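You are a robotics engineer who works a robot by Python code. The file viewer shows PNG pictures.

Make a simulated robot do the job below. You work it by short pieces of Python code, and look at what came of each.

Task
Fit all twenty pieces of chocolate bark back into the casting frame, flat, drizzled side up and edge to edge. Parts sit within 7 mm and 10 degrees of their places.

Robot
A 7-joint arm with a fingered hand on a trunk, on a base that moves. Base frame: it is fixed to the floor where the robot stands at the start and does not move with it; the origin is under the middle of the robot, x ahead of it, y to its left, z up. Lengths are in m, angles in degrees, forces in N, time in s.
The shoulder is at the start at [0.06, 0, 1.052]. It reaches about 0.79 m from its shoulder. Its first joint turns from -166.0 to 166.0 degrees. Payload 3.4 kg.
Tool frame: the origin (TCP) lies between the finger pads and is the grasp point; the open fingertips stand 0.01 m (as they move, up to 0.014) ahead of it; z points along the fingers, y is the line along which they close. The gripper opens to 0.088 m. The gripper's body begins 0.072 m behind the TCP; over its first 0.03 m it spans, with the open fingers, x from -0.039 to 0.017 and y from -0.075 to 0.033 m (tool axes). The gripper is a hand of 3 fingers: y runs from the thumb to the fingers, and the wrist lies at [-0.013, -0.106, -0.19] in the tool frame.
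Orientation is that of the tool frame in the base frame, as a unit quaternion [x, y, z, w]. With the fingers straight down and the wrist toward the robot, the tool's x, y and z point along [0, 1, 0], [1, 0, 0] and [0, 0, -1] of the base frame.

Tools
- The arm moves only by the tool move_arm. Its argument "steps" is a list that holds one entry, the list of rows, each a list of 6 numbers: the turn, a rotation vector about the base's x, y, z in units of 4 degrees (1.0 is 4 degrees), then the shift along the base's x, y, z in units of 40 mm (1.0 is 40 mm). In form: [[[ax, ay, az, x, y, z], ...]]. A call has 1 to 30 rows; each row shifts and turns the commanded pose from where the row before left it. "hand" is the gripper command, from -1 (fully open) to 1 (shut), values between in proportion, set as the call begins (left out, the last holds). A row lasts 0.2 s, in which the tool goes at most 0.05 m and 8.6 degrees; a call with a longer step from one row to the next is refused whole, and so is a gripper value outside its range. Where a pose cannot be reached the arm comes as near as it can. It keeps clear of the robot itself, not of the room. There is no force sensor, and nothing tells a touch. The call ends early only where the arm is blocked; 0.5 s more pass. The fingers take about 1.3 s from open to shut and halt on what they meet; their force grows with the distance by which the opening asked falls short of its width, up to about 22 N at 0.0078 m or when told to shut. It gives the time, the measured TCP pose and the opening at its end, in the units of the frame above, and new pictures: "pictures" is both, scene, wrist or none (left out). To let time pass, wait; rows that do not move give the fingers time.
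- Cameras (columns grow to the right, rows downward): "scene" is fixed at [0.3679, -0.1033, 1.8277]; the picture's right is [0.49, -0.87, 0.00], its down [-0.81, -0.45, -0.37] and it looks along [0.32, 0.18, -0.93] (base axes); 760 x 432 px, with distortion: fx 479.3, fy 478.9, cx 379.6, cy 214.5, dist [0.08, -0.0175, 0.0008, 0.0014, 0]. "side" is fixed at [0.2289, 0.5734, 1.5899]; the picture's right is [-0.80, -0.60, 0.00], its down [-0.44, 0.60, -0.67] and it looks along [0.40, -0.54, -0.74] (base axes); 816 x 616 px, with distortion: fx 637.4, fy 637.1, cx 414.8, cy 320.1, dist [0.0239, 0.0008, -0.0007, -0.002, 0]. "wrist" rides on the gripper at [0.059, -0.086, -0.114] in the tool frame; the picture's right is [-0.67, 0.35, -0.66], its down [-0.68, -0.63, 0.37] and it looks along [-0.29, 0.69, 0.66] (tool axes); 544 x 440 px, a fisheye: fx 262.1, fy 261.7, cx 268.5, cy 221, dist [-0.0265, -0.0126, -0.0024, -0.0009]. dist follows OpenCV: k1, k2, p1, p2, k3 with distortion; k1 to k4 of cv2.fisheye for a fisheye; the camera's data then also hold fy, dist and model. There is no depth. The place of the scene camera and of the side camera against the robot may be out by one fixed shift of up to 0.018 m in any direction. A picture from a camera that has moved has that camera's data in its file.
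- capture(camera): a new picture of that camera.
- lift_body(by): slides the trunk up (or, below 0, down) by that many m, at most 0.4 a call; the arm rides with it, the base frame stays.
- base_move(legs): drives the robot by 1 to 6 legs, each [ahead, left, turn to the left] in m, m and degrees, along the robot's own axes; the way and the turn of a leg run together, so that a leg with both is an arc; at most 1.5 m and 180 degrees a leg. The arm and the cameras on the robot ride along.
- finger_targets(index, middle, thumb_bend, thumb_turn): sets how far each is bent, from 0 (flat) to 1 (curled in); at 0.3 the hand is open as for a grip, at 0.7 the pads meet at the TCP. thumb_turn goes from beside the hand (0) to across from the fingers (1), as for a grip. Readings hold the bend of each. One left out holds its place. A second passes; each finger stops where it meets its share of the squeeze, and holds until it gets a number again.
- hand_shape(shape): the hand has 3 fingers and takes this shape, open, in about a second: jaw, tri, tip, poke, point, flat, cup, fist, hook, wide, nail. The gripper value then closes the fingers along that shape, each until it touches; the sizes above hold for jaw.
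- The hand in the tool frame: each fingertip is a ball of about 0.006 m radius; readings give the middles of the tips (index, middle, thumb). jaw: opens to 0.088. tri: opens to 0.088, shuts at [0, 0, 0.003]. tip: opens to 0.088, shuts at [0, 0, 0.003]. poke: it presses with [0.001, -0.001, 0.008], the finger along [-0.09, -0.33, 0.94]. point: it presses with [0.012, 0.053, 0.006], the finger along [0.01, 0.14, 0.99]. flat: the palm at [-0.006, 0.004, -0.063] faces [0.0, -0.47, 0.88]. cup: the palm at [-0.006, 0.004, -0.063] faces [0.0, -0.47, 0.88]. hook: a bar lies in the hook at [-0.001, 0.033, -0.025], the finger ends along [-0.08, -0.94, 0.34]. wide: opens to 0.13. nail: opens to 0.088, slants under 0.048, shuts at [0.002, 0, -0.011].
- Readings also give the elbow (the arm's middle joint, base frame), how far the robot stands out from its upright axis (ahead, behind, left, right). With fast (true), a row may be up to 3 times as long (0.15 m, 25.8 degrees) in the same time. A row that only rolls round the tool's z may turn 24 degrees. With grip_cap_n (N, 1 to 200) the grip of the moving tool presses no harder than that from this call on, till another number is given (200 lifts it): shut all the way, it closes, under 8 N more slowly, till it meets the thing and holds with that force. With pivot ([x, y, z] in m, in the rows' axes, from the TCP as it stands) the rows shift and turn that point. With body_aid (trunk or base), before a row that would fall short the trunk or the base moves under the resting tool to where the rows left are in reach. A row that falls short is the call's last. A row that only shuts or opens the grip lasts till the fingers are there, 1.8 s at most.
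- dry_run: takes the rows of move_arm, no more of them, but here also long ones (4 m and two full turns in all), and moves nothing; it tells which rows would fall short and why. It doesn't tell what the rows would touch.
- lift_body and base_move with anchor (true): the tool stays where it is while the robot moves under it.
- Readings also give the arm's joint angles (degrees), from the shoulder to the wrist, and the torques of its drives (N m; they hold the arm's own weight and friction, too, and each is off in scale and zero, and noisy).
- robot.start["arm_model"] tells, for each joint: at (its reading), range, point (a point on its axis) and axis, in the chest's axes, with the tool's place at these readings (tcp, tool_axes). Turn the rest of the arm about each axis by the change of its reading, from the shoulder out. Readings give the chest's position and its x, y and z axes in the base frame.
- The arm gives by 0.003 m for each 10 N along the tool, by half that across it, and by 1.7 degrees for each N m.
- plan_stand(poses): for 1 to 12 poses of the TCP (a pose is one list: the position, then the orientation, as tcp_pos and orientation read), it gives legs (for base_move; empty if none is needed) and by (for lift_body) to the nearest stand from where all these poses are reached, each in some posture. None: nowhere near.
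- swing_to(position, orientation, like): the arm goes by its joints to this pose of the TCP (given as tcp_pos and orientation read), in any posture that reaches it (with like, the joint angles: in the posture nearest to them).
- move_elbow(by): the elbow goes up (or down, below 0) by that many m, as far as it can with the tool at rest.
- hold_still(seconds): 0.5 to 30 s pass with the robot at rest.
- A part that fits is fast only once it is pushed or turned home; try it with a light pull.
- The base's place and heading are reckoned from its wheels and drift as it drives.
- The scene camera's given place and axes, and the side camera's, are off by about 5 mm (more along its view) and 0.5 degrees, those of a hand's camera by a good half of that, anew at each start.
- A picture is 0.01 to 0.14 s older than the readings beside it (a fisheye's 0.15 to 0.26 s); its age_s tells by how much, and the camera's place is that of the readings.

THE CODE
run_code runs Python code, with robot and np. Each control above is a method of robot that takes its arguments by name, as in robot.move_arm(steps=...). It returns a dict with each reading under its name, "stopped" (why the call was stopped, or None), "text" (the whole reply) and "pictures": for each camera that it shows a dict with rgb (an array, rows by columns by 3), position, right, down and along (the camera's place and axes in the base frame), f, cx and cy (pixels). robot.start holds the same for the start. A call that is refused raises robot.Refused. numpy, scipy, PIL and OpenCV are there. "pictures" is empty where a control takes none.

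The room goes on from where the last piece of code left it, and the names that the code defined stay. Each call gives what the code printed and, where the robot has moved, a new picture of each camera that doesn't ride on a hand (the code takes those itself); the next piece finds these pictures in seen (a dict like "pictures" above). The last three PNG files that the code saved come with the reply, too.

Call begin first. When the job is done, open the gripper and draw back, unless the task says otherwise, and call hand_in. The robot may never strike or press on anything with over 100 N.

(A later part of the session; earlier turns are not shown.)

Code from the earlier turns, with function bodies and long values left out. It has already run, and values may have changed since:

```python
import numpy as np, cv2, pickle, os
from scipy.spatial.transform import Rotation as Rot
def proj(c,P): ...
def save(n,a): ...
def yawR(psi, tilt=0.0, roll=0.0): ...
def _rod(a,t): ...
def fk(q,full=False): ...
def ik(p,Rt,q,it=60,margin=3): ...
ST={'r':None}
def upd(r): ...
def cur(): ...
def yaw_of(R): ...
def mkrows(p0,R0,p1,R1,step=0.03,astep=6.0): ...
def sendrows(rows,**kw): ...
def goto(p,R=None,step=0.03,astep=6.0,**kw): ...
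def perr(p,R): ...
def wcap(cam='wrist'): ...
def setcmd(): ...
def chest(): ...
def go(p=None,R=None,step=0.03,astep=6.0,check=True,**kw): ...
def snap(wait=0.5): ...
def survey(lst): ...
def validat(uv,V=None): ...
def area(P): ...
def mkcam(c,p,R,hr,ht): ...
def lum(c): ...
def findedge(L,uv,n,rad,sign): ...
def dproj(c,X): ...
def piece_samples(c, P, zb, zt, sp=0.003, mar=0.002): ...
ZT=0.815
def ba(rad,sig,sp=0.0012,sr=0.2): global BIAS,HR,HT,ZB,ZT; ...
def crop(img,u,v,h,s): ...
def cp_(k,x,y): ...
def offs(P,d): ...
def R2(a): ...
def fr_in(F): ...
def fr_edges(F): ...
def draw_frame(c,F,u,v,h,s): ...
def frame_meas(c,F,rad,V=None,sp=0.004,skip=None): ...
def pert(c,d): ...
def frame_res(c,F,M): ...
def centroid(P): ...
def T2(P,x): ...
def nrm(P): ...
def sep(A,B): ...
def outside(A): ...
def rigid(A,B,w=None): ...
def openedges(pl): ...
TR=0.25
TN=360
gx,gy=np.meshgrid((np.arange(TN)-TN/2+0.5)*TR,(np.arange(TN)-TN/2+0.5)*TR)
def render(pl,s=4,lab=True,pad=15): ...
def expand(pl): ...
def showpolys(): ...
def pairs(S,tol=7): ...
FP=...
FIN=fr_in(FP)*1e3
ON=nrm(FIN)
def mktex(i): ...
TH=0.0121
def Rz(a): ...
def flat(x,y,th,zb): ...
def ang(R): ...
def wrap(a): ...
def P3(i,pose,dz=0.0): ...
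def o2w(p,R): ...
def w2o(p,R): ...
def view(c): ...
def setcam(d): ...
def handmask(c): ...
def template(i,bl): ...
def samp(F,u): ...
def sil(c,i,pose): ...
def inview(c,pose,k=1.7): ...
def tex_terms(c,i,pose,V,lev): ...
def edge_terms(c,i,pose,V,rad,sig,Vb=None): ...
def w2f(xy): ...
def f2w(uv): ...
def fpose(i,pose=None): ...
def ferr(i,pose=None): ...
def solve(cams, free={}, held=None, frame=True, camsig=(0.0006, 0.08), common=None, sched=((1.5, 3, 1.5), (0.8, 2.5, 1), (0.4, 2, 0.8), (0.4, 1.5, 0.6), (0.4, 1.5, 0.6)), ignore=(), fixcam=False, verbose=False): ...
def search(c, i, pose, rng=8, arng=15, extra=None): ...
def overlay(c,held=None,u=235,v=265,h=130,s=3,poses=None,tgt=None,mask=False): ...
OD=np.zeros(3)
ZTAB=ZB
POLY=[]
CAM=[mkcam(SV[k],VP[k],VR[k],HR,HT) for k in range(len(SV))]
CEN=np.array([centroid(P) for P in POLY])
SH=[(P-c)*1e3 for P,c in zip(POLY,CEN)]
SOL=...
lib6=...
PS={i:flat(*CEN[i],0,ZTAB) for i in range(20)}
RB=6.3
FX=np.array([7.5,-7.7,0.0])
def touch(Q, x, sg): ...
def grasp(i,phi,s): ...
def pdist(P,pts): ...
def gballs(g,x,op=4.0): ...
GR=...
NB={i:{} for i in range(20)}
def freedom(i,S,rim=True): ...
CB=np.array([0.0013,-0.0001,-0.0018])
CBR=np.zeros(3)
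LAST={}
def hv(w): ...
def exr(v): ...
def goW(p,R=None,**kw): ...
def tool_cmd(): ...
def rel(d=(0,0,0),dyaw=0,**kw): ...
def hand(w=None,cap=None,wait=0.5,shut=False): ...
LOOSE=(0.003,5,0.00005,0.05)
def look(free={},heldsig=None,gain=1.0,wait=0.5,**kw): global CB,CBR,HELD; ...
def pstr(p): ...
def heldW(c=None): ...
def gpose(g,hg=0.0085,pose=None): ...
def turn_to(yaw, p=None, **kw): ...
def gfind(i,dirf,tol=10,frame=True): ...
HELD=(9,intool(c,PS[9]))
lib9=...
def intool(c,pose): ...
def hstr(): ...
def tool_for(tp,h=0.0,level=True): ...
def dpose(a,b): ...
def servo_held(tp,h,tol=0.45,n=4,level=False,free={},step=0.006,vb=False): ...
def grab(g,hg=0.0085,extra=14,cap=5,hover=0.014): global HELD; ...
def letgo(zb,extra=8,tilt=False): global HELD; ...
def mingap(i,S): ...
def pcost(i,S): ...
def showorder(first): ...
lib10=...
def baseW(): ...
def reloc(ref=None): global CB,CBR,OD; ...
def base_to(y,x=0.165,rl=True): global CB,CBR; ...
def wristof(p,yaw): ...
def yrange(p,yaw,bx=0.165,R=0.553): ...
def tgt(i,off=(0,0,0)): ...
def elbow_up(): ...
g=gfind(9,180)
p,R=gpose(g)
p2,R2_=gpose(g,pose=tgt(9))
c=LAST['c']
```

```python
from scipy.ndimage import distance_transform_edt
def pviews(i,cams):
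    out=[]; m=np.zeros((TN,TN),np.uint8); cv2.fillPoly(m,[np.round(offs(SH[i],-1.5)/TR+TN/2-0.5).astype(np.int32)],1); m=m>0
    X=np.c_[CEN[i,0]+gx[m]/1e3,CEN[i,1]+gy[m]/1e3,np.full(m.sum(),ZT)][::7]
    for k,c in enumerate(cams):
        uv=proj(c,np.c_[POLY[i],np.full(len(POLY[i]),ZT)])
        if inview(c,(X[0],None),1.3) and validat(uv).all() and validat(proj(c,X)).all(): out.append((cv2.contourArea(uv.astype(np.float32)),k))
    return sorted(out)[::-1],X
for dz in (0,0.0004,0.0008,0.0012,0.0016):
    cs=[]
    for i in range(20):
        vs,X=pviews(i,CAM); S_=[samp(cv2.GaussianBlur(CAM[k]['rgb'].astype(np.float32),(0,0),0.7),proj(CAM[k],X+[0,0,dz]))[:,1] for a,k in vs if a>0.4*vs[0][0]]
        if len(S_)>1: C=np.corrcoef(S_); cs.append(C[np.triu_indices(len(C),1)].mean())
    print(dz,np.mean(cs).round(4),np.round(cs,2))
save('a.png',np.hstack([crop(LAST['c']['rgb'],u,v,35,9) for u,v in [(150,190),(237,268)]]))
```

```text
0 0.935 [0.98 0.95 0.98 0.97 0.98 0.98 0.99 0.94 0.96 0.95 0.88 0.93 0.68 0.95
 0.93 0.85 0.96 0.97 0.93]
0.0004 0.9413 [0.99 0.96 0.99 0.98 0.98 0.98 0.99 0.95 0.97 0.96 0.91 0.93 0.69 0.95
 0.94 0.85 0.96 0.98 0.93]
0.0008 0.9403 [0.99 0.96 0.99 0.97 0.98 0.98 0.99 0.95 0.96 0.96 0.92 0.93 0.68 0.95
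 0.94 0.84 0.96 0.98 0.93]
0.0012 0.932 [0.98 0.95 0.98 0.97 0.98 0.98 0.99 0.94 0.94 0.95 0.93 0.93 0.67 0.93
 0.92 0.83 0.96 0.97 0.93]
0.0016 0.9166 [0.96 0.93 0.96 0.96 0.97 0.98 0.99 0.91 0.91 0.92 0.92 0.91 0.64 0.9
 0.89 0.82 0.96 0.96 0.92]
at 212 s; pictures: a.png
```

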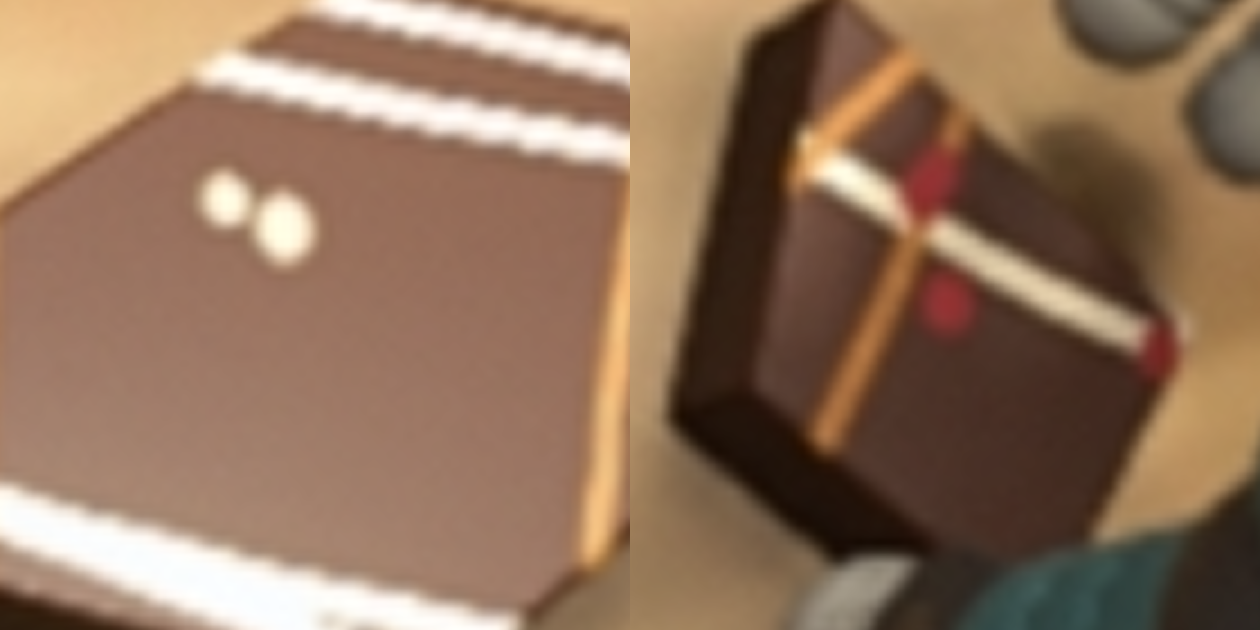

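```python
DZ=0.00055
def mktex(i):
    vs,_=pviews(i,CAM); X=np.stack([CEN[i,0]+gx/1e3,CEN[i,1]+gy/1e3,np.full_like(gx,ZT+DZ)],-1)
    m=np.zeros((TN,TN),np.uint8); cv2.fillPoly(m,[np.round(offs(SH[i],-0.8)/TR+TN/2-0.5).astype(np.int32)],1); m=m>0
    ix=distance_transform_edt(~m,return_distances=False,return_indices=True); cand=[]
    for a,k in vs[:8]:
        u=proj(CAM[k],X).astype(np.float32); t=cv2.remap(CAM[k]['rgb'],u[...,0],u[...,1],cv2.INTER_CUBIC)[ix[0],ix[1]]
        b=cv2.GaussianBlur(cv2.morphologyEx(t[...,2],cv2.MORPH_OPEN,np.ones((33,33),np.uint8)),(0,0),6)[m].astype(float)
        cand.append((a/(1+(b.std()/7)**2)/(1+(max(0,b.mean()-50)/40)**2),k,t.astype(np.float32)))
    cand.sort(key=lambda z:-z[0]); cand=[c for c in cand[:4] if c[0]>0.5*cand[0][0]]
    return np.average([c[2] for c in cand],0,[c[0]**2 for c in cand]).astype(np.float32)
TEXF=[mktex(i) for i in range(20)]; TEX=[t.astype(np.uint8) for t in TEXF]
lib6=lib6.replace("X=pose[0]+np.c_[B/1e3,np.zeros(len(B))]@pose[1].T","X=pose[0]+np.c_[B/1e3,np.full(len(B),DZ)]@pose[1].T").replace("np.stack([A,Bq,0*A],-1)","np.stack([A,Bq,0*A+0.55],-1)")
open('lib6.py','w').write(lib6); exec(lib6)
M_=pickle.load(open('model.pkl','rb')); M_['TEXF']=TEXF; pickle.dump(M_,open('model.pkl','wb'))
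c,o=look({9:LOOSE}); print(o['info'],pstr(PS[9]),((c['p']-c['p0'])*1e3).round(1))
save('a.png',overlay(c,None,u=240,v=265,h=50,s=6))
```

```text
{7: [(0.93, 1.0)], 9: [(0.73, 0.86)], 10: [(0.98, 0.72)], 12: [(0.92, 0.98)], 13: [(0.99, 1.0)], 14: [(0.97, 0.52)], 18: [(0.97, 1.0)], 19: [(0.96, 1.0)]} [675.6 -39.9 813.1 | yaw -90.1 tilt 0.0] [ 0.6 -0.9 -0.8]
at 213 s; pictures: scene, side, a.png
```

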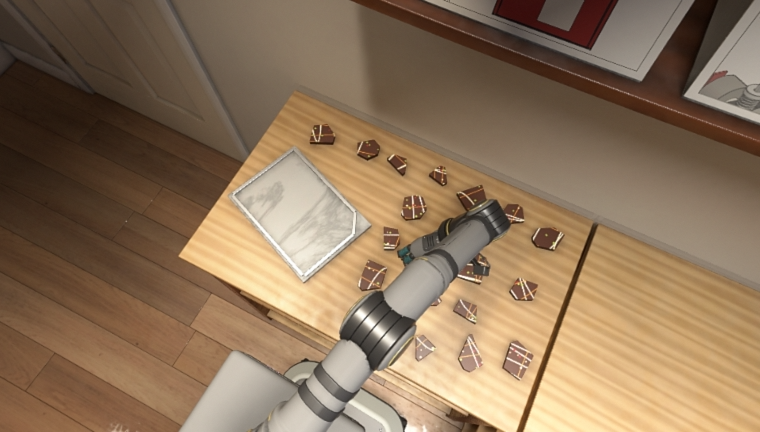

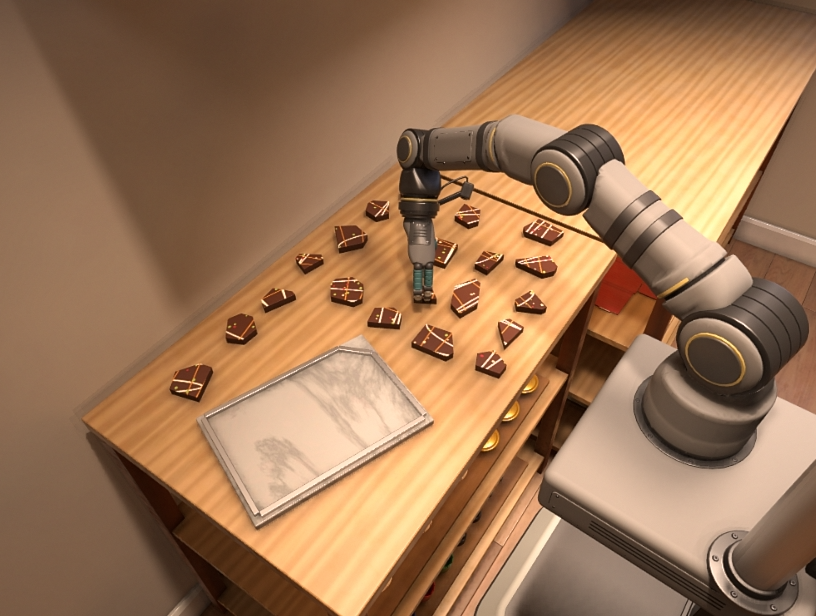

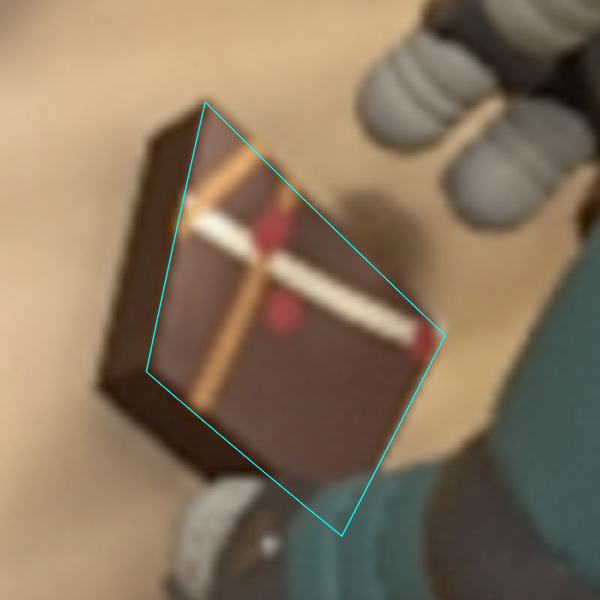

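```python
def rect(c,i,pose):
    X=pose[0]+np.stack([gx/1e3,gy/1e3,np.full_like(gx,DZ)],-1)@pose[1].T; u=proj(c,X).astype(np.float32)
    return cv2.remap(c['rgb'],u[...,0],u[...,1],cv2.INTER_CUBIC)
def wpoly(im,i):
    im=im.copy(); cv2.polylines(im,[np.round(SH[i]/TR+TN/2-0.5).astype(np.int32)],True,(0,255,255),1); return im[60:300,60:300]
vs,_=pviews(9,CAM); print(vs[:8])
save('a.png',cv2.resize(np.hstack([wpoly(rect(c,9,PS[9]),9),wpoly(TEX[9],9)]+[wpoly(rect(CAM[k],9,flat(*CEN[9],0,ZTAB)),9) for a,k in vs[:2]]),None,fx=1.6,fy=1.6))
```

```text
[(2195.6637006244273, 2), (1688.6888026113156, 1), (1418.9690252486616, 41), (1336.9087183170486, 49), (1305.5788389507798, 44), (1282.7434406541288, 47), (1216.5571473331656, 43), (1207.073806703207, 46)]
at 213 s; pictures: a.png
```

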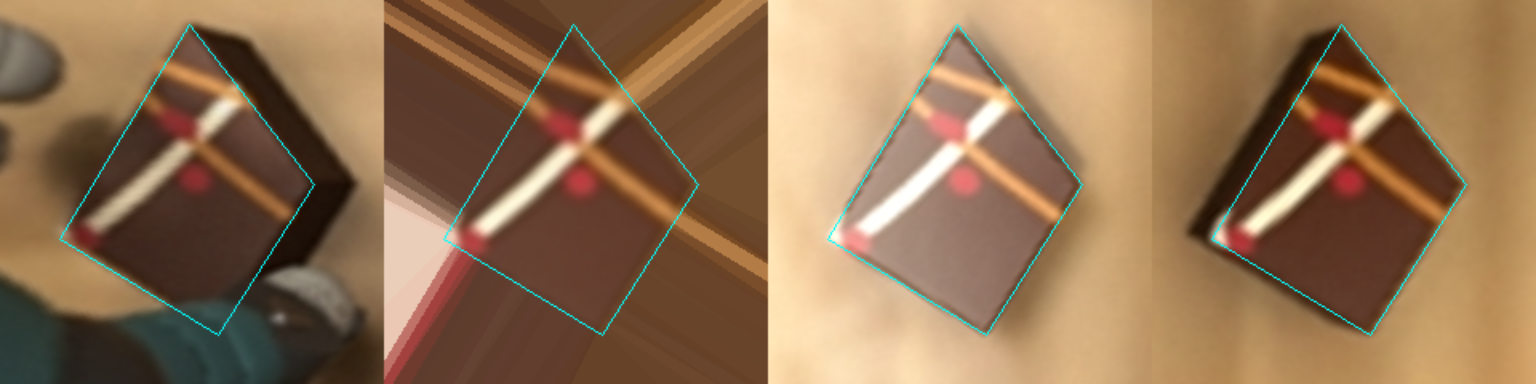

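```python
lib9=lib9.replace("o['info'][i][0][0]<0.8:","o['info'][i][0][0]<0.6:").replace("o['info'][i][0][0]<0.85 or","o['info'][i][0][0]<0.65 or"); open('lib9.py','w').write(lib9); exec(lib9)
grab(g); rel([0,0,0.055],step=0.012)
turn_to(yaw_of(R2_),[0.66,0.02,0.87]); look()
base_to(0.18); print(ST['r']['elbow'],ST['r']['joint angles'])
save('a.png',overlay(LAST['c'],HELD,u=200,v=220,h=200,s=2))
```

```text
grab 9 err [-0.6  0.8 -0.2] open 23.5 of 29.4 moved [-0.7  0.9  0.   0.9] in-hand [ 0.1  1.1 -0.8] n [-0.1  0. ] yaw -58.9 [(0.98, 0.36)]
reloc [[-1.9, -4.9], [-1.9, -3.4]] OD [ 0.01 -1.5  -0.16] base [0.164 0.184 0.043] dz -0.9 sd [0.18 0.15 0.19] {1: 0.86, 2: 0.9, 9: 0.96, 'fr': 396}
[0.4, 0.1569, 1.2459] [9.0, 34.6, -2.8, 98.7, 50.1, 54.3, -117.1]
at 226 s; pictures: scene, side, a.png
```

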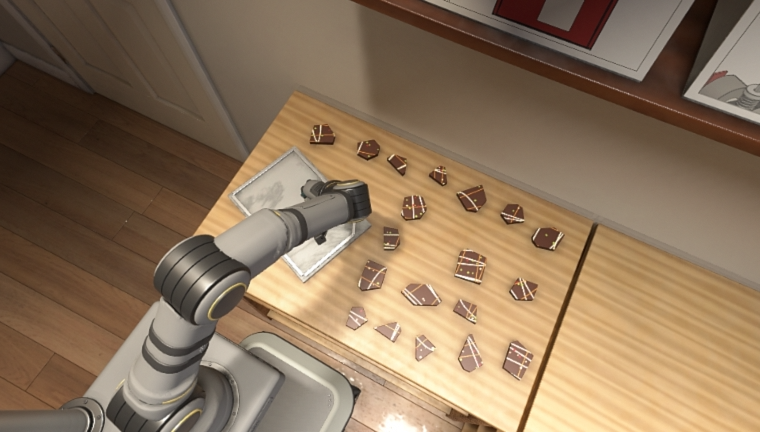

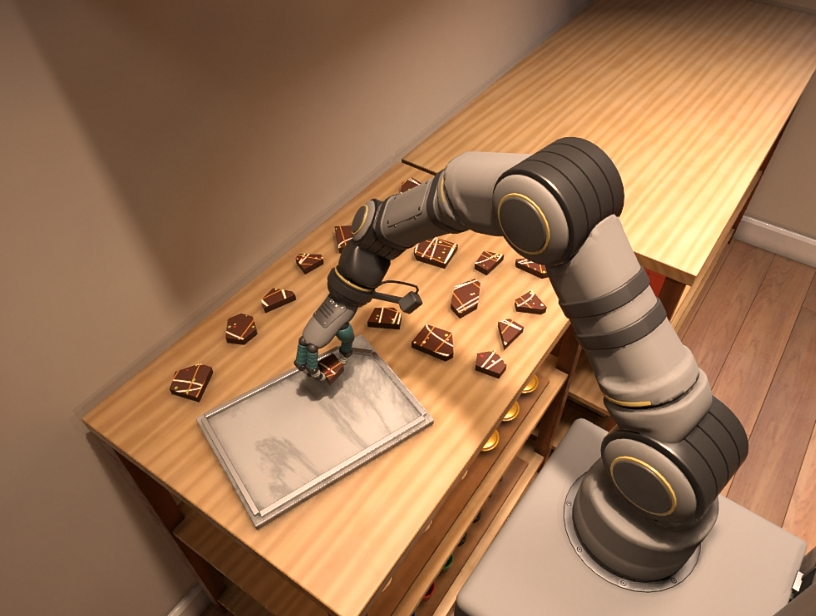

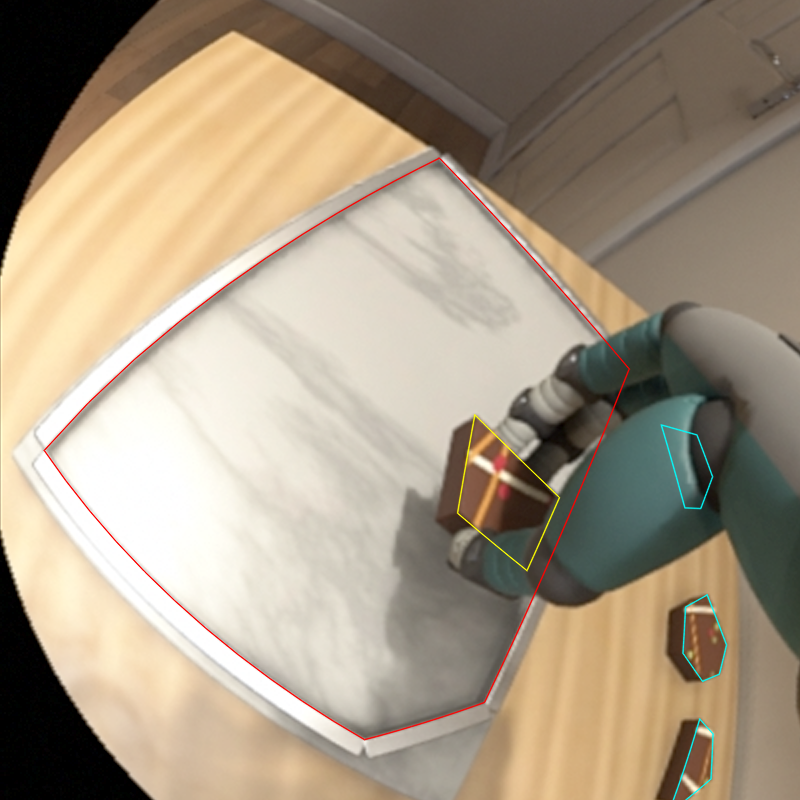

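```python
lib11=r'''
PLACED=globals().get('PLACED',[])
def gaps(i,x,S=None):
    W=T2(SH[i],x); out={}
    for j in (PLACED if S is None else S):
        if j!=i and np.linalg.norm(fpose(j)[:2]-x[:2])<105:
            s=sep(W,T2(SH[j],fpose(j)))
            if s<8: out[j]=s
    d=-((W[None]-FIN[:,None])*ON[:,None]).sum(2).max(1)
    for f in range(5):
        if d[f]<8: out['r%d'%f]=d[f]
    return out
def gstr(g): return {k:round(float(v),1) for k,v in g.items()}
def aim(i,want=0.9,wrim=1.1,pack=(0,0),wp=0.12):
    from scipy.optimize import minimize
    x0=SOL[i]+np.r_[pack,0]
    def f(d):
        g=gaps(i,x0+d); return wp**2*(d[0]**2+d[1]**2+1.5*d[2]**2)+sum(max(0,(wrim if isinstance(k,str) else want)-v)**2 for k,v in g.items())
    o=minimize(f,np.zeros(3),method='Nelder-Mead',options=dict(xatol=0.02,fatol=1e-4,initial_simplex=np.vstack([np.zeros(3),np.eye(3)]))); return x0+o.x-SOL[i]
def relheight(i,off,op=4.5):
    tp=tgt(i,off); p,R=tool_for(tp,0,False); g=ST['g']; h=0.0008; why='floor'
    hp,hR=HELD[1]; B=np.c_[g['balls']/1e3,np.zeros(3)]@hR.T+hp; B[:,0]=FX/1e3; B[:,2]=[0.003,0.003,0.0024]
    for k in range(3):
        for s in (0,op/2,op):
            b=p+R@(B[k]+np.array([0,s/1e3*(1,1,-1)[k],0])); uv=w2f(b[:2])
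            obs=[(j,pdist(T2(SH[j],fpose(j)),uv)[0],FP[9]+TH+0.0003) for j in PLACED if j!=i]
            d=-pdist(FIN,uv)[0]; obs.append(('rim',max(d,-d-7,0),FP[10]))
            for nm,d,top in obs:
                d=max(0,d-1.0)
                if d<RB+0.7:
                    need=top+np.sqrt((RB+0.7)**2-d*d)/1e3-b[2]
                    if need>h: h,why=need,nm
    return h,why
def place(pack=(0,0),want=0.9,wrim=1.1,stop=False,offs_=None):
    i=HELD[0]; p,R=tool_for(tgt(i),0.035,False); turn_to(ST['yaw']+wrap(yaw_of(R)-ST['yaw']),p)
    near={j:(0.0006,1,0.00005,0.05) for j in PLACED if j in NB[i]}
    look(); servo_held(tgt(i),0.018,tol=1.5,n=1,free=near)
    fin=aim(i,want,wrim,pack) if offs_ is None else np.array(offs_,float); app=aim(i,2.2,2.2,fin[:2],wp=0.3); h,why=relheight(i,fin)
    print('aim',fin.round(1),gstr(gaps(i,SOL[i]+fin)),'approach',app.round(1),'min gap %.1f'%min(list(gaps(i,SOL[i]+app).values())+[9]),'release %.1f (%s)'%(h*1e3,why))
    nbp=any(j in NB[i] for j in PLACED); h1=0.0145 if nbp else 0.009
    e=servo_held(tgt(i,app),max(h1,h+0.002),tol=0.55,n=4); h0=HELD[1]
    if stop: return fin,app,h
    if h<h1-0.006: servo_held(tgt(i,app),h1-0.005,tol=9,n=1,step=0.003)
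    e=servo_held(tgt(i,app),h,tol=9,n=1,step=0.003)
    dn=np.degrees(np.linalg.norm(HELD[1][1][:,2]-h0[1][:,2])); dp=(HELD[1][0]-h0[0])*1e3
    print('down',e.round(1),'slip',dp.round(1),'tilt change %.1f'%dn)
    if dn>3 or np.linalg.norm(dp)>1.8: raise RuntimeError('touched something')
    e=servo_held(tgt(i,fin),h,tol=0.45,n=4,step=0.002); print('final',e.round(1),gstr(gaps(i,fpose(i,heldW()))))
    finish(i)
def finish(i):
    letgo(FP[9],tilt=True); 
    if i not in PLACED: PLACED.append(i)
    rel([0,0,0.022],step=0.008); check(i)
def check(i,fl=True):
    near={j:(0.001,2,0.00005,0.05) for j in PLACED if j in NB[i]}; p=PS[i]; PS[i]=flat(p[0][0],p[0][1],ang(p[1]),FP[9])
    c,o=look({**near,i:(0.002,4,0.003,8)}); t=PS[i]; PS[i]=flat(t[0][0],t[0][1],ang(t[1]),FP[9])
    for j in near: PS[j]=flat(*PS[j][0][:2],ang(PS[j][1]),FP[9])
    o=solve([c],free={i:LOOSE}); PS[i]=o['pos'][i]
    print('PIECE',i,'err',ferr(i).round(1),'free fit dz %.1f tilt %.1f'%((t[0][2]-FP[9]-TH)*1e3,np.degrees(np.arccos(min(1,t[1][2,2])))),o['info'].get(i),gstr(gaps(i,fpose(i))),'nbrs',{j:ferr(j).round(1).tolist() for j in near})
    save('a.png',overlay(c,None,u=215,v=255,h=125,s=3)); pickle.dump((PS,PLACED,OD),open('state.pkl','wb'))
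'''
open('lib11.py','w').write(lib11); exec(lib11)
place(pack=(-0.4,0.4))
```

```text
aim [-0.4  0.4  0. ] {'r3': 1.2, 'r4': 1.2} approach [ 0.5 -0.5 -0. ] min gap 2.1 release 5.1 (rim)
down [-0.3 -0.6  1.2 -0.4] slip [-0.  -0.1  0.1] tilt change 0.3
final [ 0.1 -0.3  0.4  0.2] {'r3': 1.0, 'r4': 1.4}
letgo 9 shift (tool xy) [0.4 0.2] dz -5.8 dyaw 4.0 [(0.94, 0.79)] [752.2 341.9 824.5 | yaw -135.7 tilt 0.7]
PIECE 9 err [ 0.  -0.3  4.3] free fit dz -0.6 tilt 1.9 [(0.95, 0.8)] {'r3': 0.8, 'r4': 0.4} nbrs {}
at 242 s; pictures: scene, side, a.png
```

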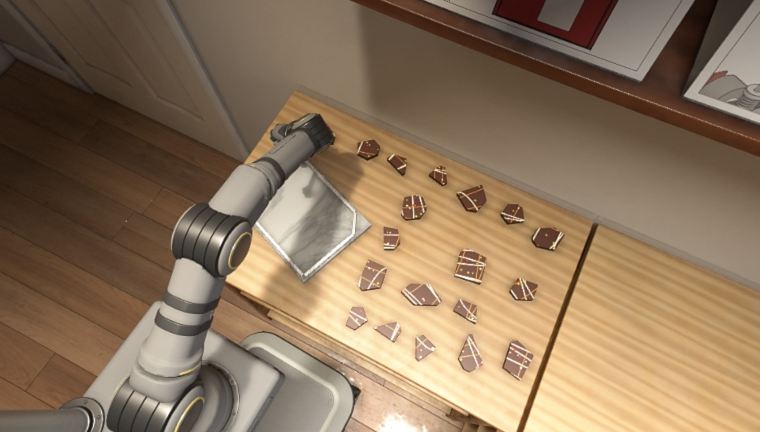

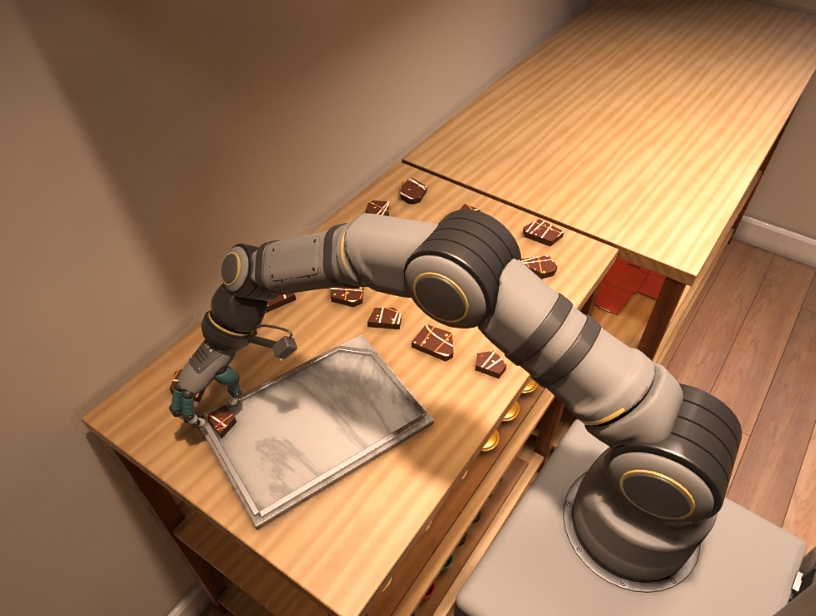

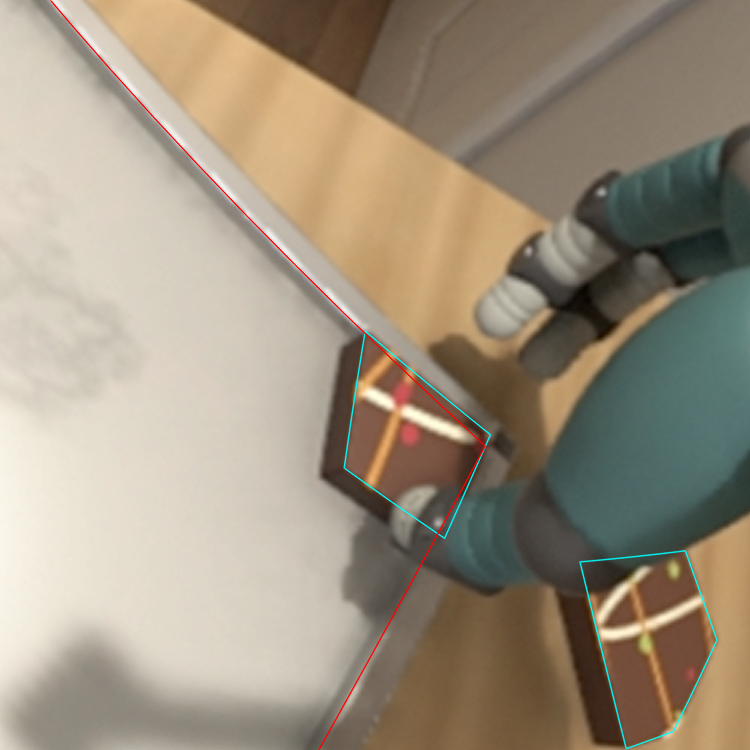

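```python
lib12=r'''
TIPT=np.array([0.0,-0.0286,0.0027]); TIPF=np.array([0.0,0.0284,0.0034]); REFF=5.6
def clear_at(uv,i,own=False):
    d=[pdist(T2(SH[j],fpose(j)),uv).min() for j in PLACED if (j!=i or own)]+[(-pdist(FIN,uv)).min()]
    return min(d)
def nudge_opts(i,off):
    W=T2(SH[i],fpose(i)); Wt=T2(SH[i],SOL[i]+off); N=nrm(Wt); out=[]
    for k in range(len(W)):
        k2=(k+1)%len(W); L=np.linalg.norm(W[k2]-W[k])
        for s in np.linspace(3.5,L-3.5,max(2,int(L/3))):
            t=s/L; a=W[k]*(1-t)+W[k2]*t; b=Wt[k]*(1-t)+Wt[k2]*t; e=(a-b)@N[k]
            pts=np.array([b+N[k]*(RB+x) for x in (0,max(e,0)+2,max(e,0)+4)])
            if clear_at(pts,i)>RB+1.5: out.append((float(e),k,t,b,N[k]))
    return sorted(out,key=lambda z:-z[0])
def pushpose(uv,dirf,z,use='thumb',tilt=15):
    if use=='thumb': R=yawR(dirf+FP[2],-tilt); tip=TIPT
    else: R=yawR(dirf+FP[2]+180,tilt); tip=TIPF
    return np.r_[f2w(uv),z]-R@tip,R
def orient_to(p,R,**kw):
    y=ST['yaw']+wrap(yaw_of(R)-ST['yaw'])
    if abs(y)>200: y=wrap(y)
    if abs(y-ST['yaw'])>60: turn_to(y,p)
    goW(p,R,**kw); ST['yaw']=y
def nudge(i,off=(0,0,0),opt=None,use='thumb',over=1.2,z=0.0078):
    off=np.array(off,float); e,k,t,b,n=opt or nudge_opts(i,off)[0]; dirf=np.degrees(np.arctan2(-n[1],-n[0])); z=FP[9]+z
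    fr={j:(0.001,2,0.00005,0.05) for j in PLACED if j in NB[i]}; fr[i]=LOOSE
    def err():
        W=T2(SH[i],fpose(i)); return float((W[k]*(1-t)+W[(k+1)%len(W)]*t-b)@n)
    def at(s,dz=0): return pushpose(b+n*(REFF+s),dirf,z+dz,use)
    p,R=tool_cmd()
    if p[2]<FP[9]+0.035: goW(np.r_[p[:2],FP[9]+0.04],R)
    hand(44,wait=0); orient_to(*at(e+4,0.035)); goW(*at(e+4,0.016)); look(fr); e=err()
    goW(*at(e+3.5,0.0015),step=0.005); look(fr); goW(*at(e+2.5),step=0.005); look(fr); s=0.5; log=[round(err(),1)]
    for it in range(4):
        goW(*at(s),step=0.0012,check=False); c,o=look(fr); e=err(); tip=TIPT if use=='thumb' else TIPF
        sb=(w2f((c['p']+c['R']@tip)[:2])-b)@n-REFF; log.append((round(float(sb),1),round(e,1)))
        if e<0.35 or e-sb>over: break
        s=sb-min(e,max(0.4,over+0.3-(e-sb)))
    goW(*at(max(s,0)+3.5),step=0.003,check=False); goW(*at(max(s,0)+3.5,0.02),step=0.008,check=False); look(fr)
    print('nudge',i,'edge',k,'dir %.0f'%dirf,log,'-> err',ferr(i).round(1),gstr(gaps(i,fpose(i))),{j:ferr(j).round(1).tolist() for j in fr if j!=i})
    save('a.png',overlay(LAST['c'],None,u=200,v=270,h=125,s=3))
'''
open('lib12.py','w').write(lib12); exec(lib12)
print(yawR(0,-15)@TIPT,yawR(0,-15)@TIPF)
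print([(round(o[0],1),o[1],round(o[2],2)) for o in nudge_opts(9,np.array([-0.8,0.8,0]))[:4]])
assert (yawR(0,-15)@TIPF)[2]>(yawR(0,-15)@TIPT)[2]+0.01
nudge(9,(-0.8,0.8,0))
```

```text
[-0.02692667  0.         -0.01001022] [0.02831228 0.         0.00406631]
[(2.4, 2, np.float64(0.2)), (2.2, 2, np.float64(0.28)), (2.0, 2, np.float64(0.37)), (1.8, 2, np.float64(0.46))]
nudge 9 edge 2 dir 111 [3.7, (1.0, 3.7)] -> err [-0.7 -2.   4.2] {'r3': 2.5, 'r4': -0.3} {}
at 256 s; pictures: scene, side, a.png
```

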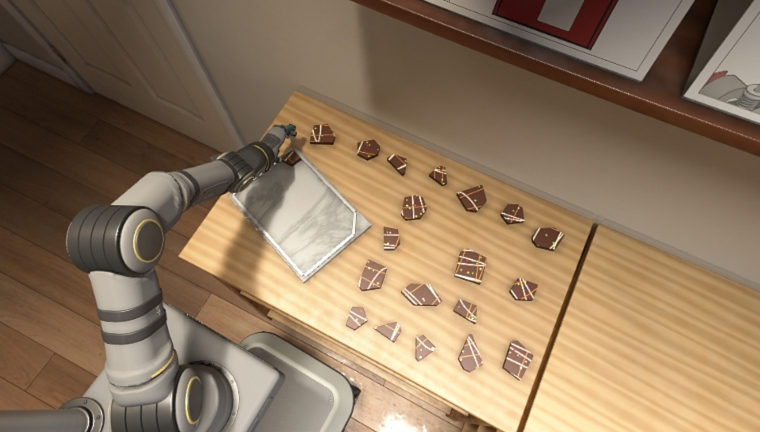

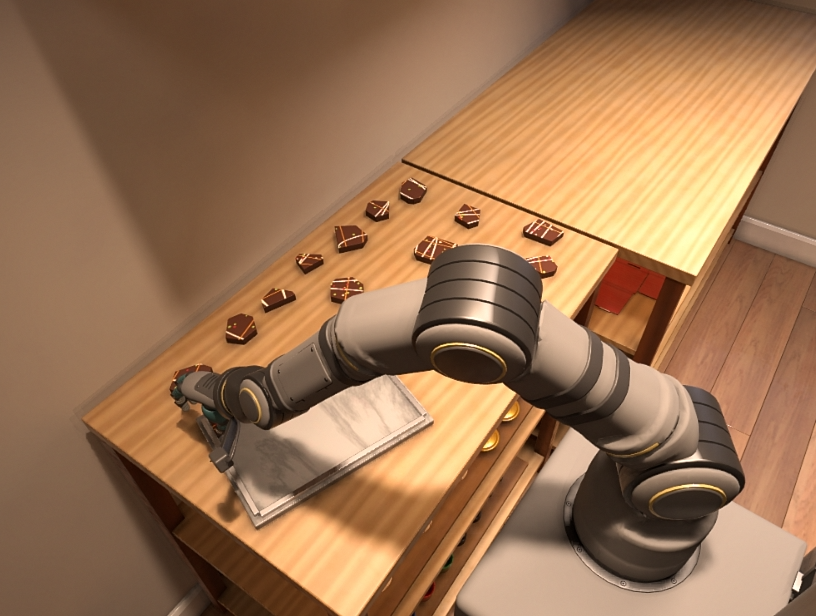

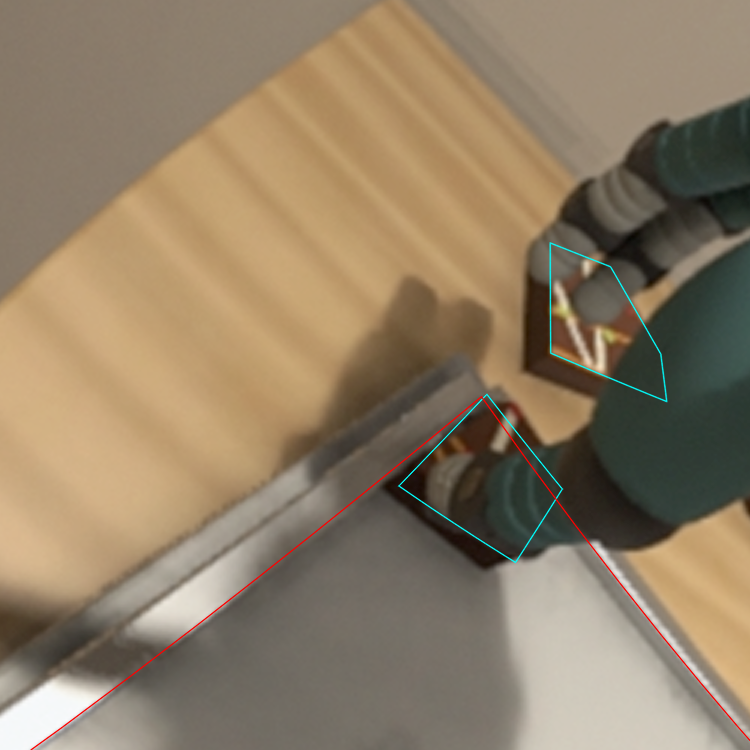

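```python
lib6=lib6.replace("if tt is not None and lev<0.5 and tt[4]<0.5 and i not in free and not ish: continue","if not ish and (tt is None or tt[5]<0.4 or (lev<0.5 and tt[4]<0.45)): continue")
open('lib6.py','w').write(lib6); exec(lib6)
lib13=r'''
def reachable(p,yaw):
    b=baseW(); w=wristof(p,yaw); d=np.linalg.norm(w-b[:2]-[0.0608,0]); return 0.27<d<0.55
def inspect(i,zb=None,yaw=None,rng=6,arng=9,others=True,z=0.038,quiet=False):
    zb=FP[9] if zb is None else zb; xy=PS[i][0][:2]; p,R=tool_cmd()
    if p[2]<FP[9]+0.033: goW(np.r_[p[:2],FP[9]+z],R)
    y0=ST['yaw']+wrap(yaw_of(R)-ST['yaw']) if yaw is None else yaw
    for y in y0+np.array([0]+[s*k for k in range(10,190,10) for s in (-1,1)]):
        p=np.r_[xy-(yawR(y)@[0.042,-0.022,0])[:2],FP[9]+z]
        if abs(y)<150 and reachable(p,y) and p[0]<0.87: break
    turn_to(y,p); c=view(snap()); solve([c],ignore=(i,),sched=((0.8,2.5,1),(0.4,2,0.8)))
    PS[i],s=search(c,i,flat(*xy,ang(PS[i][1]),zb),rng,arng)
    near={j:(0.001,2,0.00005,0.05) for j in PLACED if j!=i and np.linalg.norm(PS[j][0]-PS[i][0])<0.085} if others else {}
    o=solve([c],free={**near,i:LOOSE})
    for j in list(near)+[i]:
        if j in o['pos']: PS[j]=flat(*o['pos'][j][0][:2],ang(o['pos'][j][1]),zb if j==i else FP[9])
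    o2=solve([c],free={i:(0.003,5,0.004,10)},sched=((0.4,2,0.8),(0.4,1.5,0.6),(0.4,1.5,0.6))); t=o2['pos'][i]; LAST['c']=c; LAST['o']=o
    dz=(t[0][2]-zb-TH)*1e3; tl=np.degrees(np.arccos(min(1,t[1][2,2])))
    if not quiet:
        print('INSPECT',i,'s %.2f'%s,o['info'].get(i),'dz %.1f tilt %.1f'%(dz,tl),*(('err',ferr(i).round(1),gstr(gaps(i,fpose(i))),'nbrs',{j:ferr(j).round(1).tolist() for j in near}) if zb>0.81 else (pstr(PS[i]),)))
        save('a.png',overlay(c,None,u=165,v=260,h=125,s=2.6))
    pickle.dump((PS,PLACED,OD),open('state.pkl','wb'))
    return dz,tl
'''
open('lib13.py','w').write(lib13); exec(lib13)
inspect(9)
```

```text
INSPECT 9 s 0.96 [(0.99, 1.0)] dz 0.8 tilt 1.5 err [-0.1  1.6 -2.9] {'r3': -0.6, 'r4': 0.4} nbrs {}
at 257 s; pictures: scene, side, a.png
```

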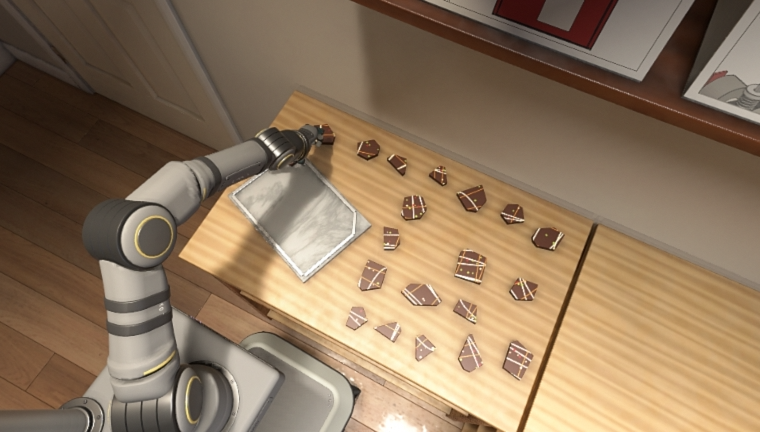

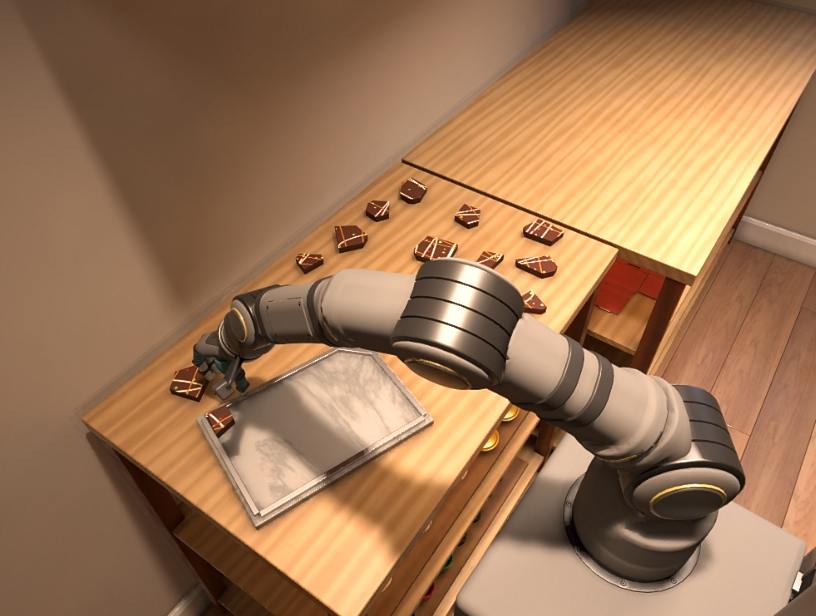

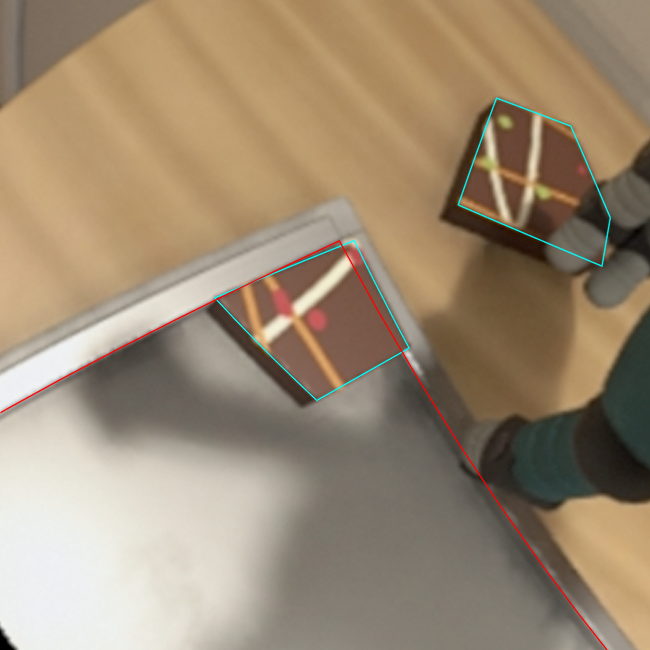

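```python
lib12=lib12.replace("REFF=5.6","REFF=7.2"); exec(lib12)
lib11=lib11.replace("d=-((W[None]-FIN[:,None])*ON[:,None]).sum(2).max(1)","d=0.35-((W[None]-FIN[:,None])*ON[:,None]).sum(2).max(1)")
lib11=lib11.replace("    e=servo_held(tgt(i,fin),h,tol=0.45","    h0=HELD[1]; hand(shut=True,cap=SOFT); look(heldsig=(0.001,3,0.0003,1.5)); print('soft',((HELD[1][0]-h0[0])*1e3).round(1),'%.1f'%ang(HELD[1][1]@h0[1].T),'n',np.degrees(HELD[1][1][:2,2]-h0[1][:2,2]).round(1),ST['r']['opening'])\n    e=servo_held(tgt(i,fin),h,tol=0.45")
lib11=lib11.replace("rel([0,0,0.022],step=0.008); check(i)","rel([0,0,0.012],step=0.006); inspect(i)")
exec(lib11); SOFT=2
lib14=r'''
def pick_ok(g,pose=None,ymax=128,extra=14):
    i=g['i']; pose=PS[i] if pose is None else pose; p,R=gpose(g,pose=pose); y=yaw_of(R)
    if abs(y)>ymax: return None
    yr=yrange(p,y)
    if yr is None or yr[1]-yr[0]<0.06: return None
    B=gballs(g,np.r_[pose[0][:2]*1e3,ang(pose[1])],extra/2+1)
    for j in range(20):
        if j!=i and pdist(P3(j,PS[j])[:,:2]*1e3,B).min()<RB+2.5: return None
    return y,yr
def place_ok(g,ymax=128):
    p,R=gpose(g,pose=tgt(g['i'])); y=yaw_of(R); yr=yrange(p,y)
    if abs(y)>ymax or yr is None or yr[1]-yr[0]<0.06: return None
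    return y,yr
def gcost(g):
    sl=abs(g['balls'][0]-g['balls'][1])@abs(g['ey'])*0+abs((g['balls'][0]-g['balls'][1])@g['ey'])
    return max(g['q'],6)**2/40+0.5*sl+(4 if g['blk']&set(PLACED) else 0.7 if g['rim'] else 0)
def gdesc(g): return 'dir %d phi %d s %d q %.0f w %.0f a %s mg %s blk %s c %.1f'%((g['phi']+SOL[g['i']][2])%360,g['phi'],g['s'],g['q'],g['w'],g['a'].round().astype(int).tolist(),g['mg'].round().astype(int).tolist(),sorted(g['blk']&set(PLACED)),gcost(g))
def options(i,n=6):
    out=[]
    for g in sorted(GR[i],key=gcost):
        if any(abs(wrap(g['phi']-h['phi']))<20 for h in out): continue
        out.append(g); a=pick_ok(g); b=place_ok(g)
        print(len(out)-1,gdesc(g),'| pick',None if a is None else (round(a[0]),float(a[1][0]),float(a[1][1])),'place',None if b is None else (round(b[0]),float(b[1][0]),float(b[1][1])))
        if len(out)>=n: break
    return out
def stand_for(req,prefer=None):
    # req: list of (p,yaw); returns base y that reaches all (not too close), or None
    ys=np.arange(-0.35,0.42,0.01); b=baseW()[1]; ys=np.r_[b,ys]; sc=np.zeros(len(ys))
    for p,y in req:
        w=wristof(p,y); d=np.hypot(w[0]-0.2258,w[1]-ys); dmin=abs(w[0]-0.2258); lim=max(0.54,min(0.556,dmin+0.004))
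        sc+=np.where((d>lim)|(d<0.275),1e3,0)+np.maximum(0,d-0.50)*8+np.maximum(0,0.33-d)*8
    sc[1:]+=0.35+0.5*abs(ys[1:]-(b if prefer is None else prefer)); k=sc.argmin()
    return None if sc[k]>=1e3 else float(ys[k])
ZSAFE=0.868
def drive(y):
    b=baseW()
    if abs(y-b[1])<1e-6: return
    p,R=tool_cmd(); goW(np.r_[p[:2],max(p[2],0.875)],R)
    # park the hand so that after the drive it looks at the table
    yy=float(np.clip(y+0.02,-0.15,0.22)); turn_to(float(np.clip(ST['yaw'],-20,40)),[0.69,b[1]+yy-y,0.885]); base_to(y)
def travel(p,yaw):
    p0,R0=tool_cmd()
    if p0[2]<ZSAFE-0.002: goW(np.r_[p0[:2],ZSAFE],R0,step=0.012)
    p=np.r_[p[:2],ZSAFE]; p0,R0=tool_cmd(); b=baseW(); y0=ST['yaw']+wrap(yaw_of(R0)-ST['yaw']); sh=b[:2]+[0.0608,0]
    # interpolate the wrist on an arc about the shoulder
    w0=wristof(p0,y0)-sh; w1=wristof(p,yaw)-sh; r0,r1=np.linalg.norm(w0),np.linalg.norm(w1); a0,a1=np.arctan2(w0[1],w0[0]),np.arctan2(w1[1],w1[0])
    n=max(1,int(np.ceil(abs(yaw-y0)/40)),int(np.ceil(np.linalg.norm(w1-w0)/0.15))); rows=[]; cp,cR=ST['cp'],ST['cR']
    for k in range(1,n+1):
        t=k/n; r=r0+(r1-r0)*t; a=a0+(a1-a0)*t; y=y0+(yaw-y0)*t
        if k<n: r=float(np.clip(r,0.34,0.50))
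        xy=sh+r*np.array([np.cos(a),np.sin(a)])-wristof(np.zeros(3),y); goW(np.r_[xy,ZSAFE],yawR(y)); ST['yaw']=y
    if ST['r']['elbow'][2]<1.05: print('low elbow',ST['r']['elbow'])
def take(g,nxt=None,**kw):
    i=g['i']; p,R=gpose(g); y=yaw_of(R); s=stand_for([(p,y)]+([nxt] if nxt else []))
    if s is None: s=stand_for([(p,y)],prefer=None if nxt is None else nxt[0][1])
    drive(s); hand(g['w']+kw.get('extra',14),wait=0); travel(p,y); look(); grab(g,cap=kw.pop('cap',4),**kw)
    rel([0,0,0.012],step=0.005); goW(np.r_[tool_cmd()[0][:2],ZSAFE],step=0.015); h0=HELD[1]; look(heldsig=(0.001,2,0.0005,2))
    if np.linalg.norm(HELD[1][0]-h0[0])>0.001 or LAST['o']['info'][i][0][0]<0.7: print('after lift',hstr(),LAST['o']['info'][i])
def bring(tp):
    p,R=tool_for(tp,0,False); y=yaw_of(R); drive(stand_for([(p,y)])); travel(p,y)
def fit(g,hg=0.0085,extra=14,**kw):
    i=g['i']; p,R=gpose(g,pose=tgt(i)); take(g,(p,yaw_of(R)),hg=hg,extra=extra); bring(tgt(i)); place(**kw)
def restage(g1,g2,spot,zb,**kw):
    i=g1['i']; best=None
    for th in range(-180,180,5):
        tp=flat(*spot,th,zb); y1=wrap(g1['phi']+th); y2=wrap(g2['phi']+th); c=max(abs(y1-10),abs(y2-10))
        if (best is None or c<best[0]) and pick_ok(g1,tp) and pick_ok(g2,tp): best=(c,tp)
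    tp=best[1]; p,R=gpose(g1,pose=tp); take(g1,(p,yaw_of(R)),**kw); bring(tp); look()
    servo_held(tp,0.012,tol=9,n=1); servo_held(tp,0.001,tol=0.8,n=2); letgo(zb); rel([0,0,0.015],step=0.008)
'''
open('lib14.py','w').write(lib14); exec(lib14)
op=options(18)
```

```text
0 dir 319 phi 44 s -2 q 24 w 38 a [-1, -1, -4] mg [25, 10, 0] blk [9] c 18.8 | pick (44, -0.648, 0.366) place None
1 dir 83 phi 168 s 0 q 27 w 39 a [7, 7, 3] mg [14, 21, 0] blk [] c 19.9 | pick None place (-25, -0.027, 0.712)
2 dir 275 phi 0 s -4 q 28 w 34 a [43, -38, 5] mg [5, 4, 14] blk [] c 21.3 | pick (0, -0.591, 0.451) place None
3 dir 135 phi 220 s 4 q 28 w 33 a [45, -45, -3] mg [5, 4, 14] blk [9] c 24.5 | pick None place (27, -0.097, 0.601)
4 dir 255 phi 340 s -2 q 32 w 36 a [16, -18, -15] mg [0, 8, 23] blk [] c 27.4 | pick (-20, -0.552, 0.488) place None
5 dir 339 phi 64 s 0 q 32 w 37 a [-21, -21, -21] mg [16, 19, 5] blk [9] c 32.4 | pick (64, -0.648, 0.334) place None
at 257 s; pictures: none, as the robot has not moved
```

```python
restage(op[2],op[1],f2w([170,85]),FP[9]); inspect(18,others=False,quiet=True); print(pstr(PS[18]),pick_ok(op[1]))
save('a.png',overlay(LAST['c'],None,u=165,v=260,h=125,s=2))
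```

```text
grab 18 err [-0.5 -0.1 -0.6] open 30.4 of 34.1 moved [0.  0.4 0.3 0.5] in-hand [ 4.3 -1.5 -1.6] n [-0.1  0.1] yaw 89.6 [(0.99, 0.58)]
letgo 18 shift (tool xy) [ 0.1 -0.4] dz -1.4 dyaw -1.4 [(0.97, 0.73)] [636.9 218.0 824.8 | yaw -76.4 tilt 0.0]
[637.3 216.8 824.8 | yaw -75.2 tilt 0.0] (92.76879392599112, (np.float64(-0.241), np.float64(0.455)))
at 290 s; pictures: scene, side, a.png
```

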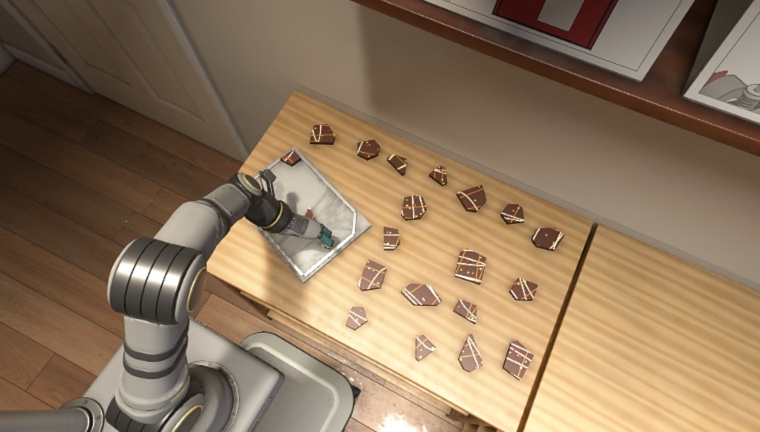

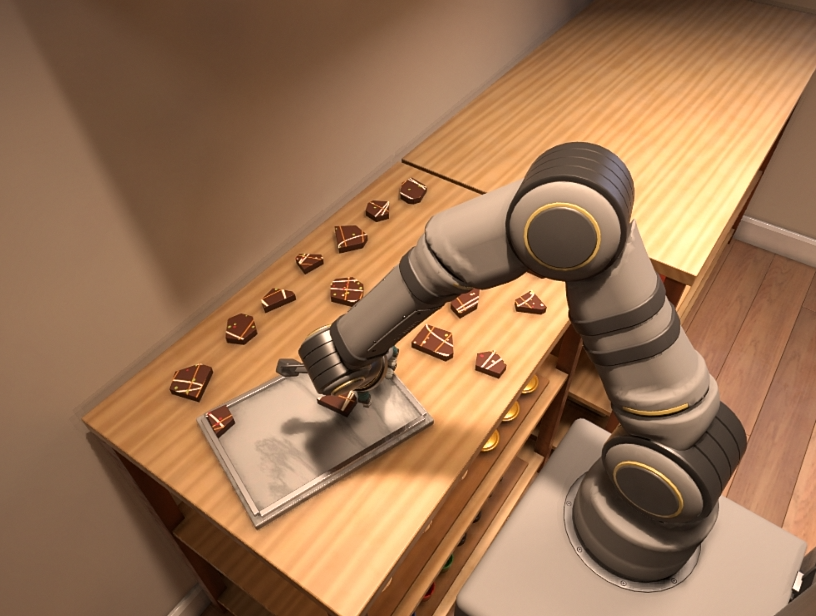

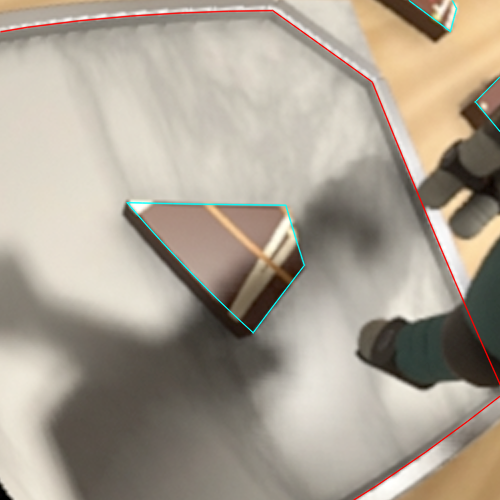

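```python
g=op[1]; p,R=gpose(g); hand(g['w']+14,wait=0); travel(p,yaw_of(R))
for z in (0.868,0.85,0.838):
    goW(np.r_[p[:2],z],R); c,o=look({18:LOOSE}); print(pstr(PS[18]),((c['p']-c['p0'])*1e3).round(1),(o['sdc'][:3]*1e3).round(2),o['info'])
grab(g,cap=4); rel([0,0,0.012],step=0.005); goW(np.r_[tool_cmd()[0][:2],ZSAFE],step=0.015); look(heldsig=(0.001,2,0.0005,2)); print(hstr())
bring(tgt(18)); place(pack=(-0.4,0.4))
```

```text
Traceback (most recent call last):
  File "code46", line 2, in <module>
    g=op[1]; p,R=gpose(g); hand(g['w']+14,wait=0); travel(p,yaw_of(R))
                                                   ~~~~~~^^^^^^^^^^^^^
RuntimeError: dry: would fall short: row 3, 4, 5, 6 (row 3: joint 7 at its end (1 is at the shoulder); short by 0.004 m and 4.0 degrees; another posture of the arm reaches the last pose; with body_aid the robot looks for a place from which the rows are in reach)
fingertips at the last pose, as now bent (base frame): [[0.695, 0.278, 0.865], [0.708, 0.27, 0.865], [0.668, 0.218, 0.865]]
at 296 s; pictures: scene, side
```

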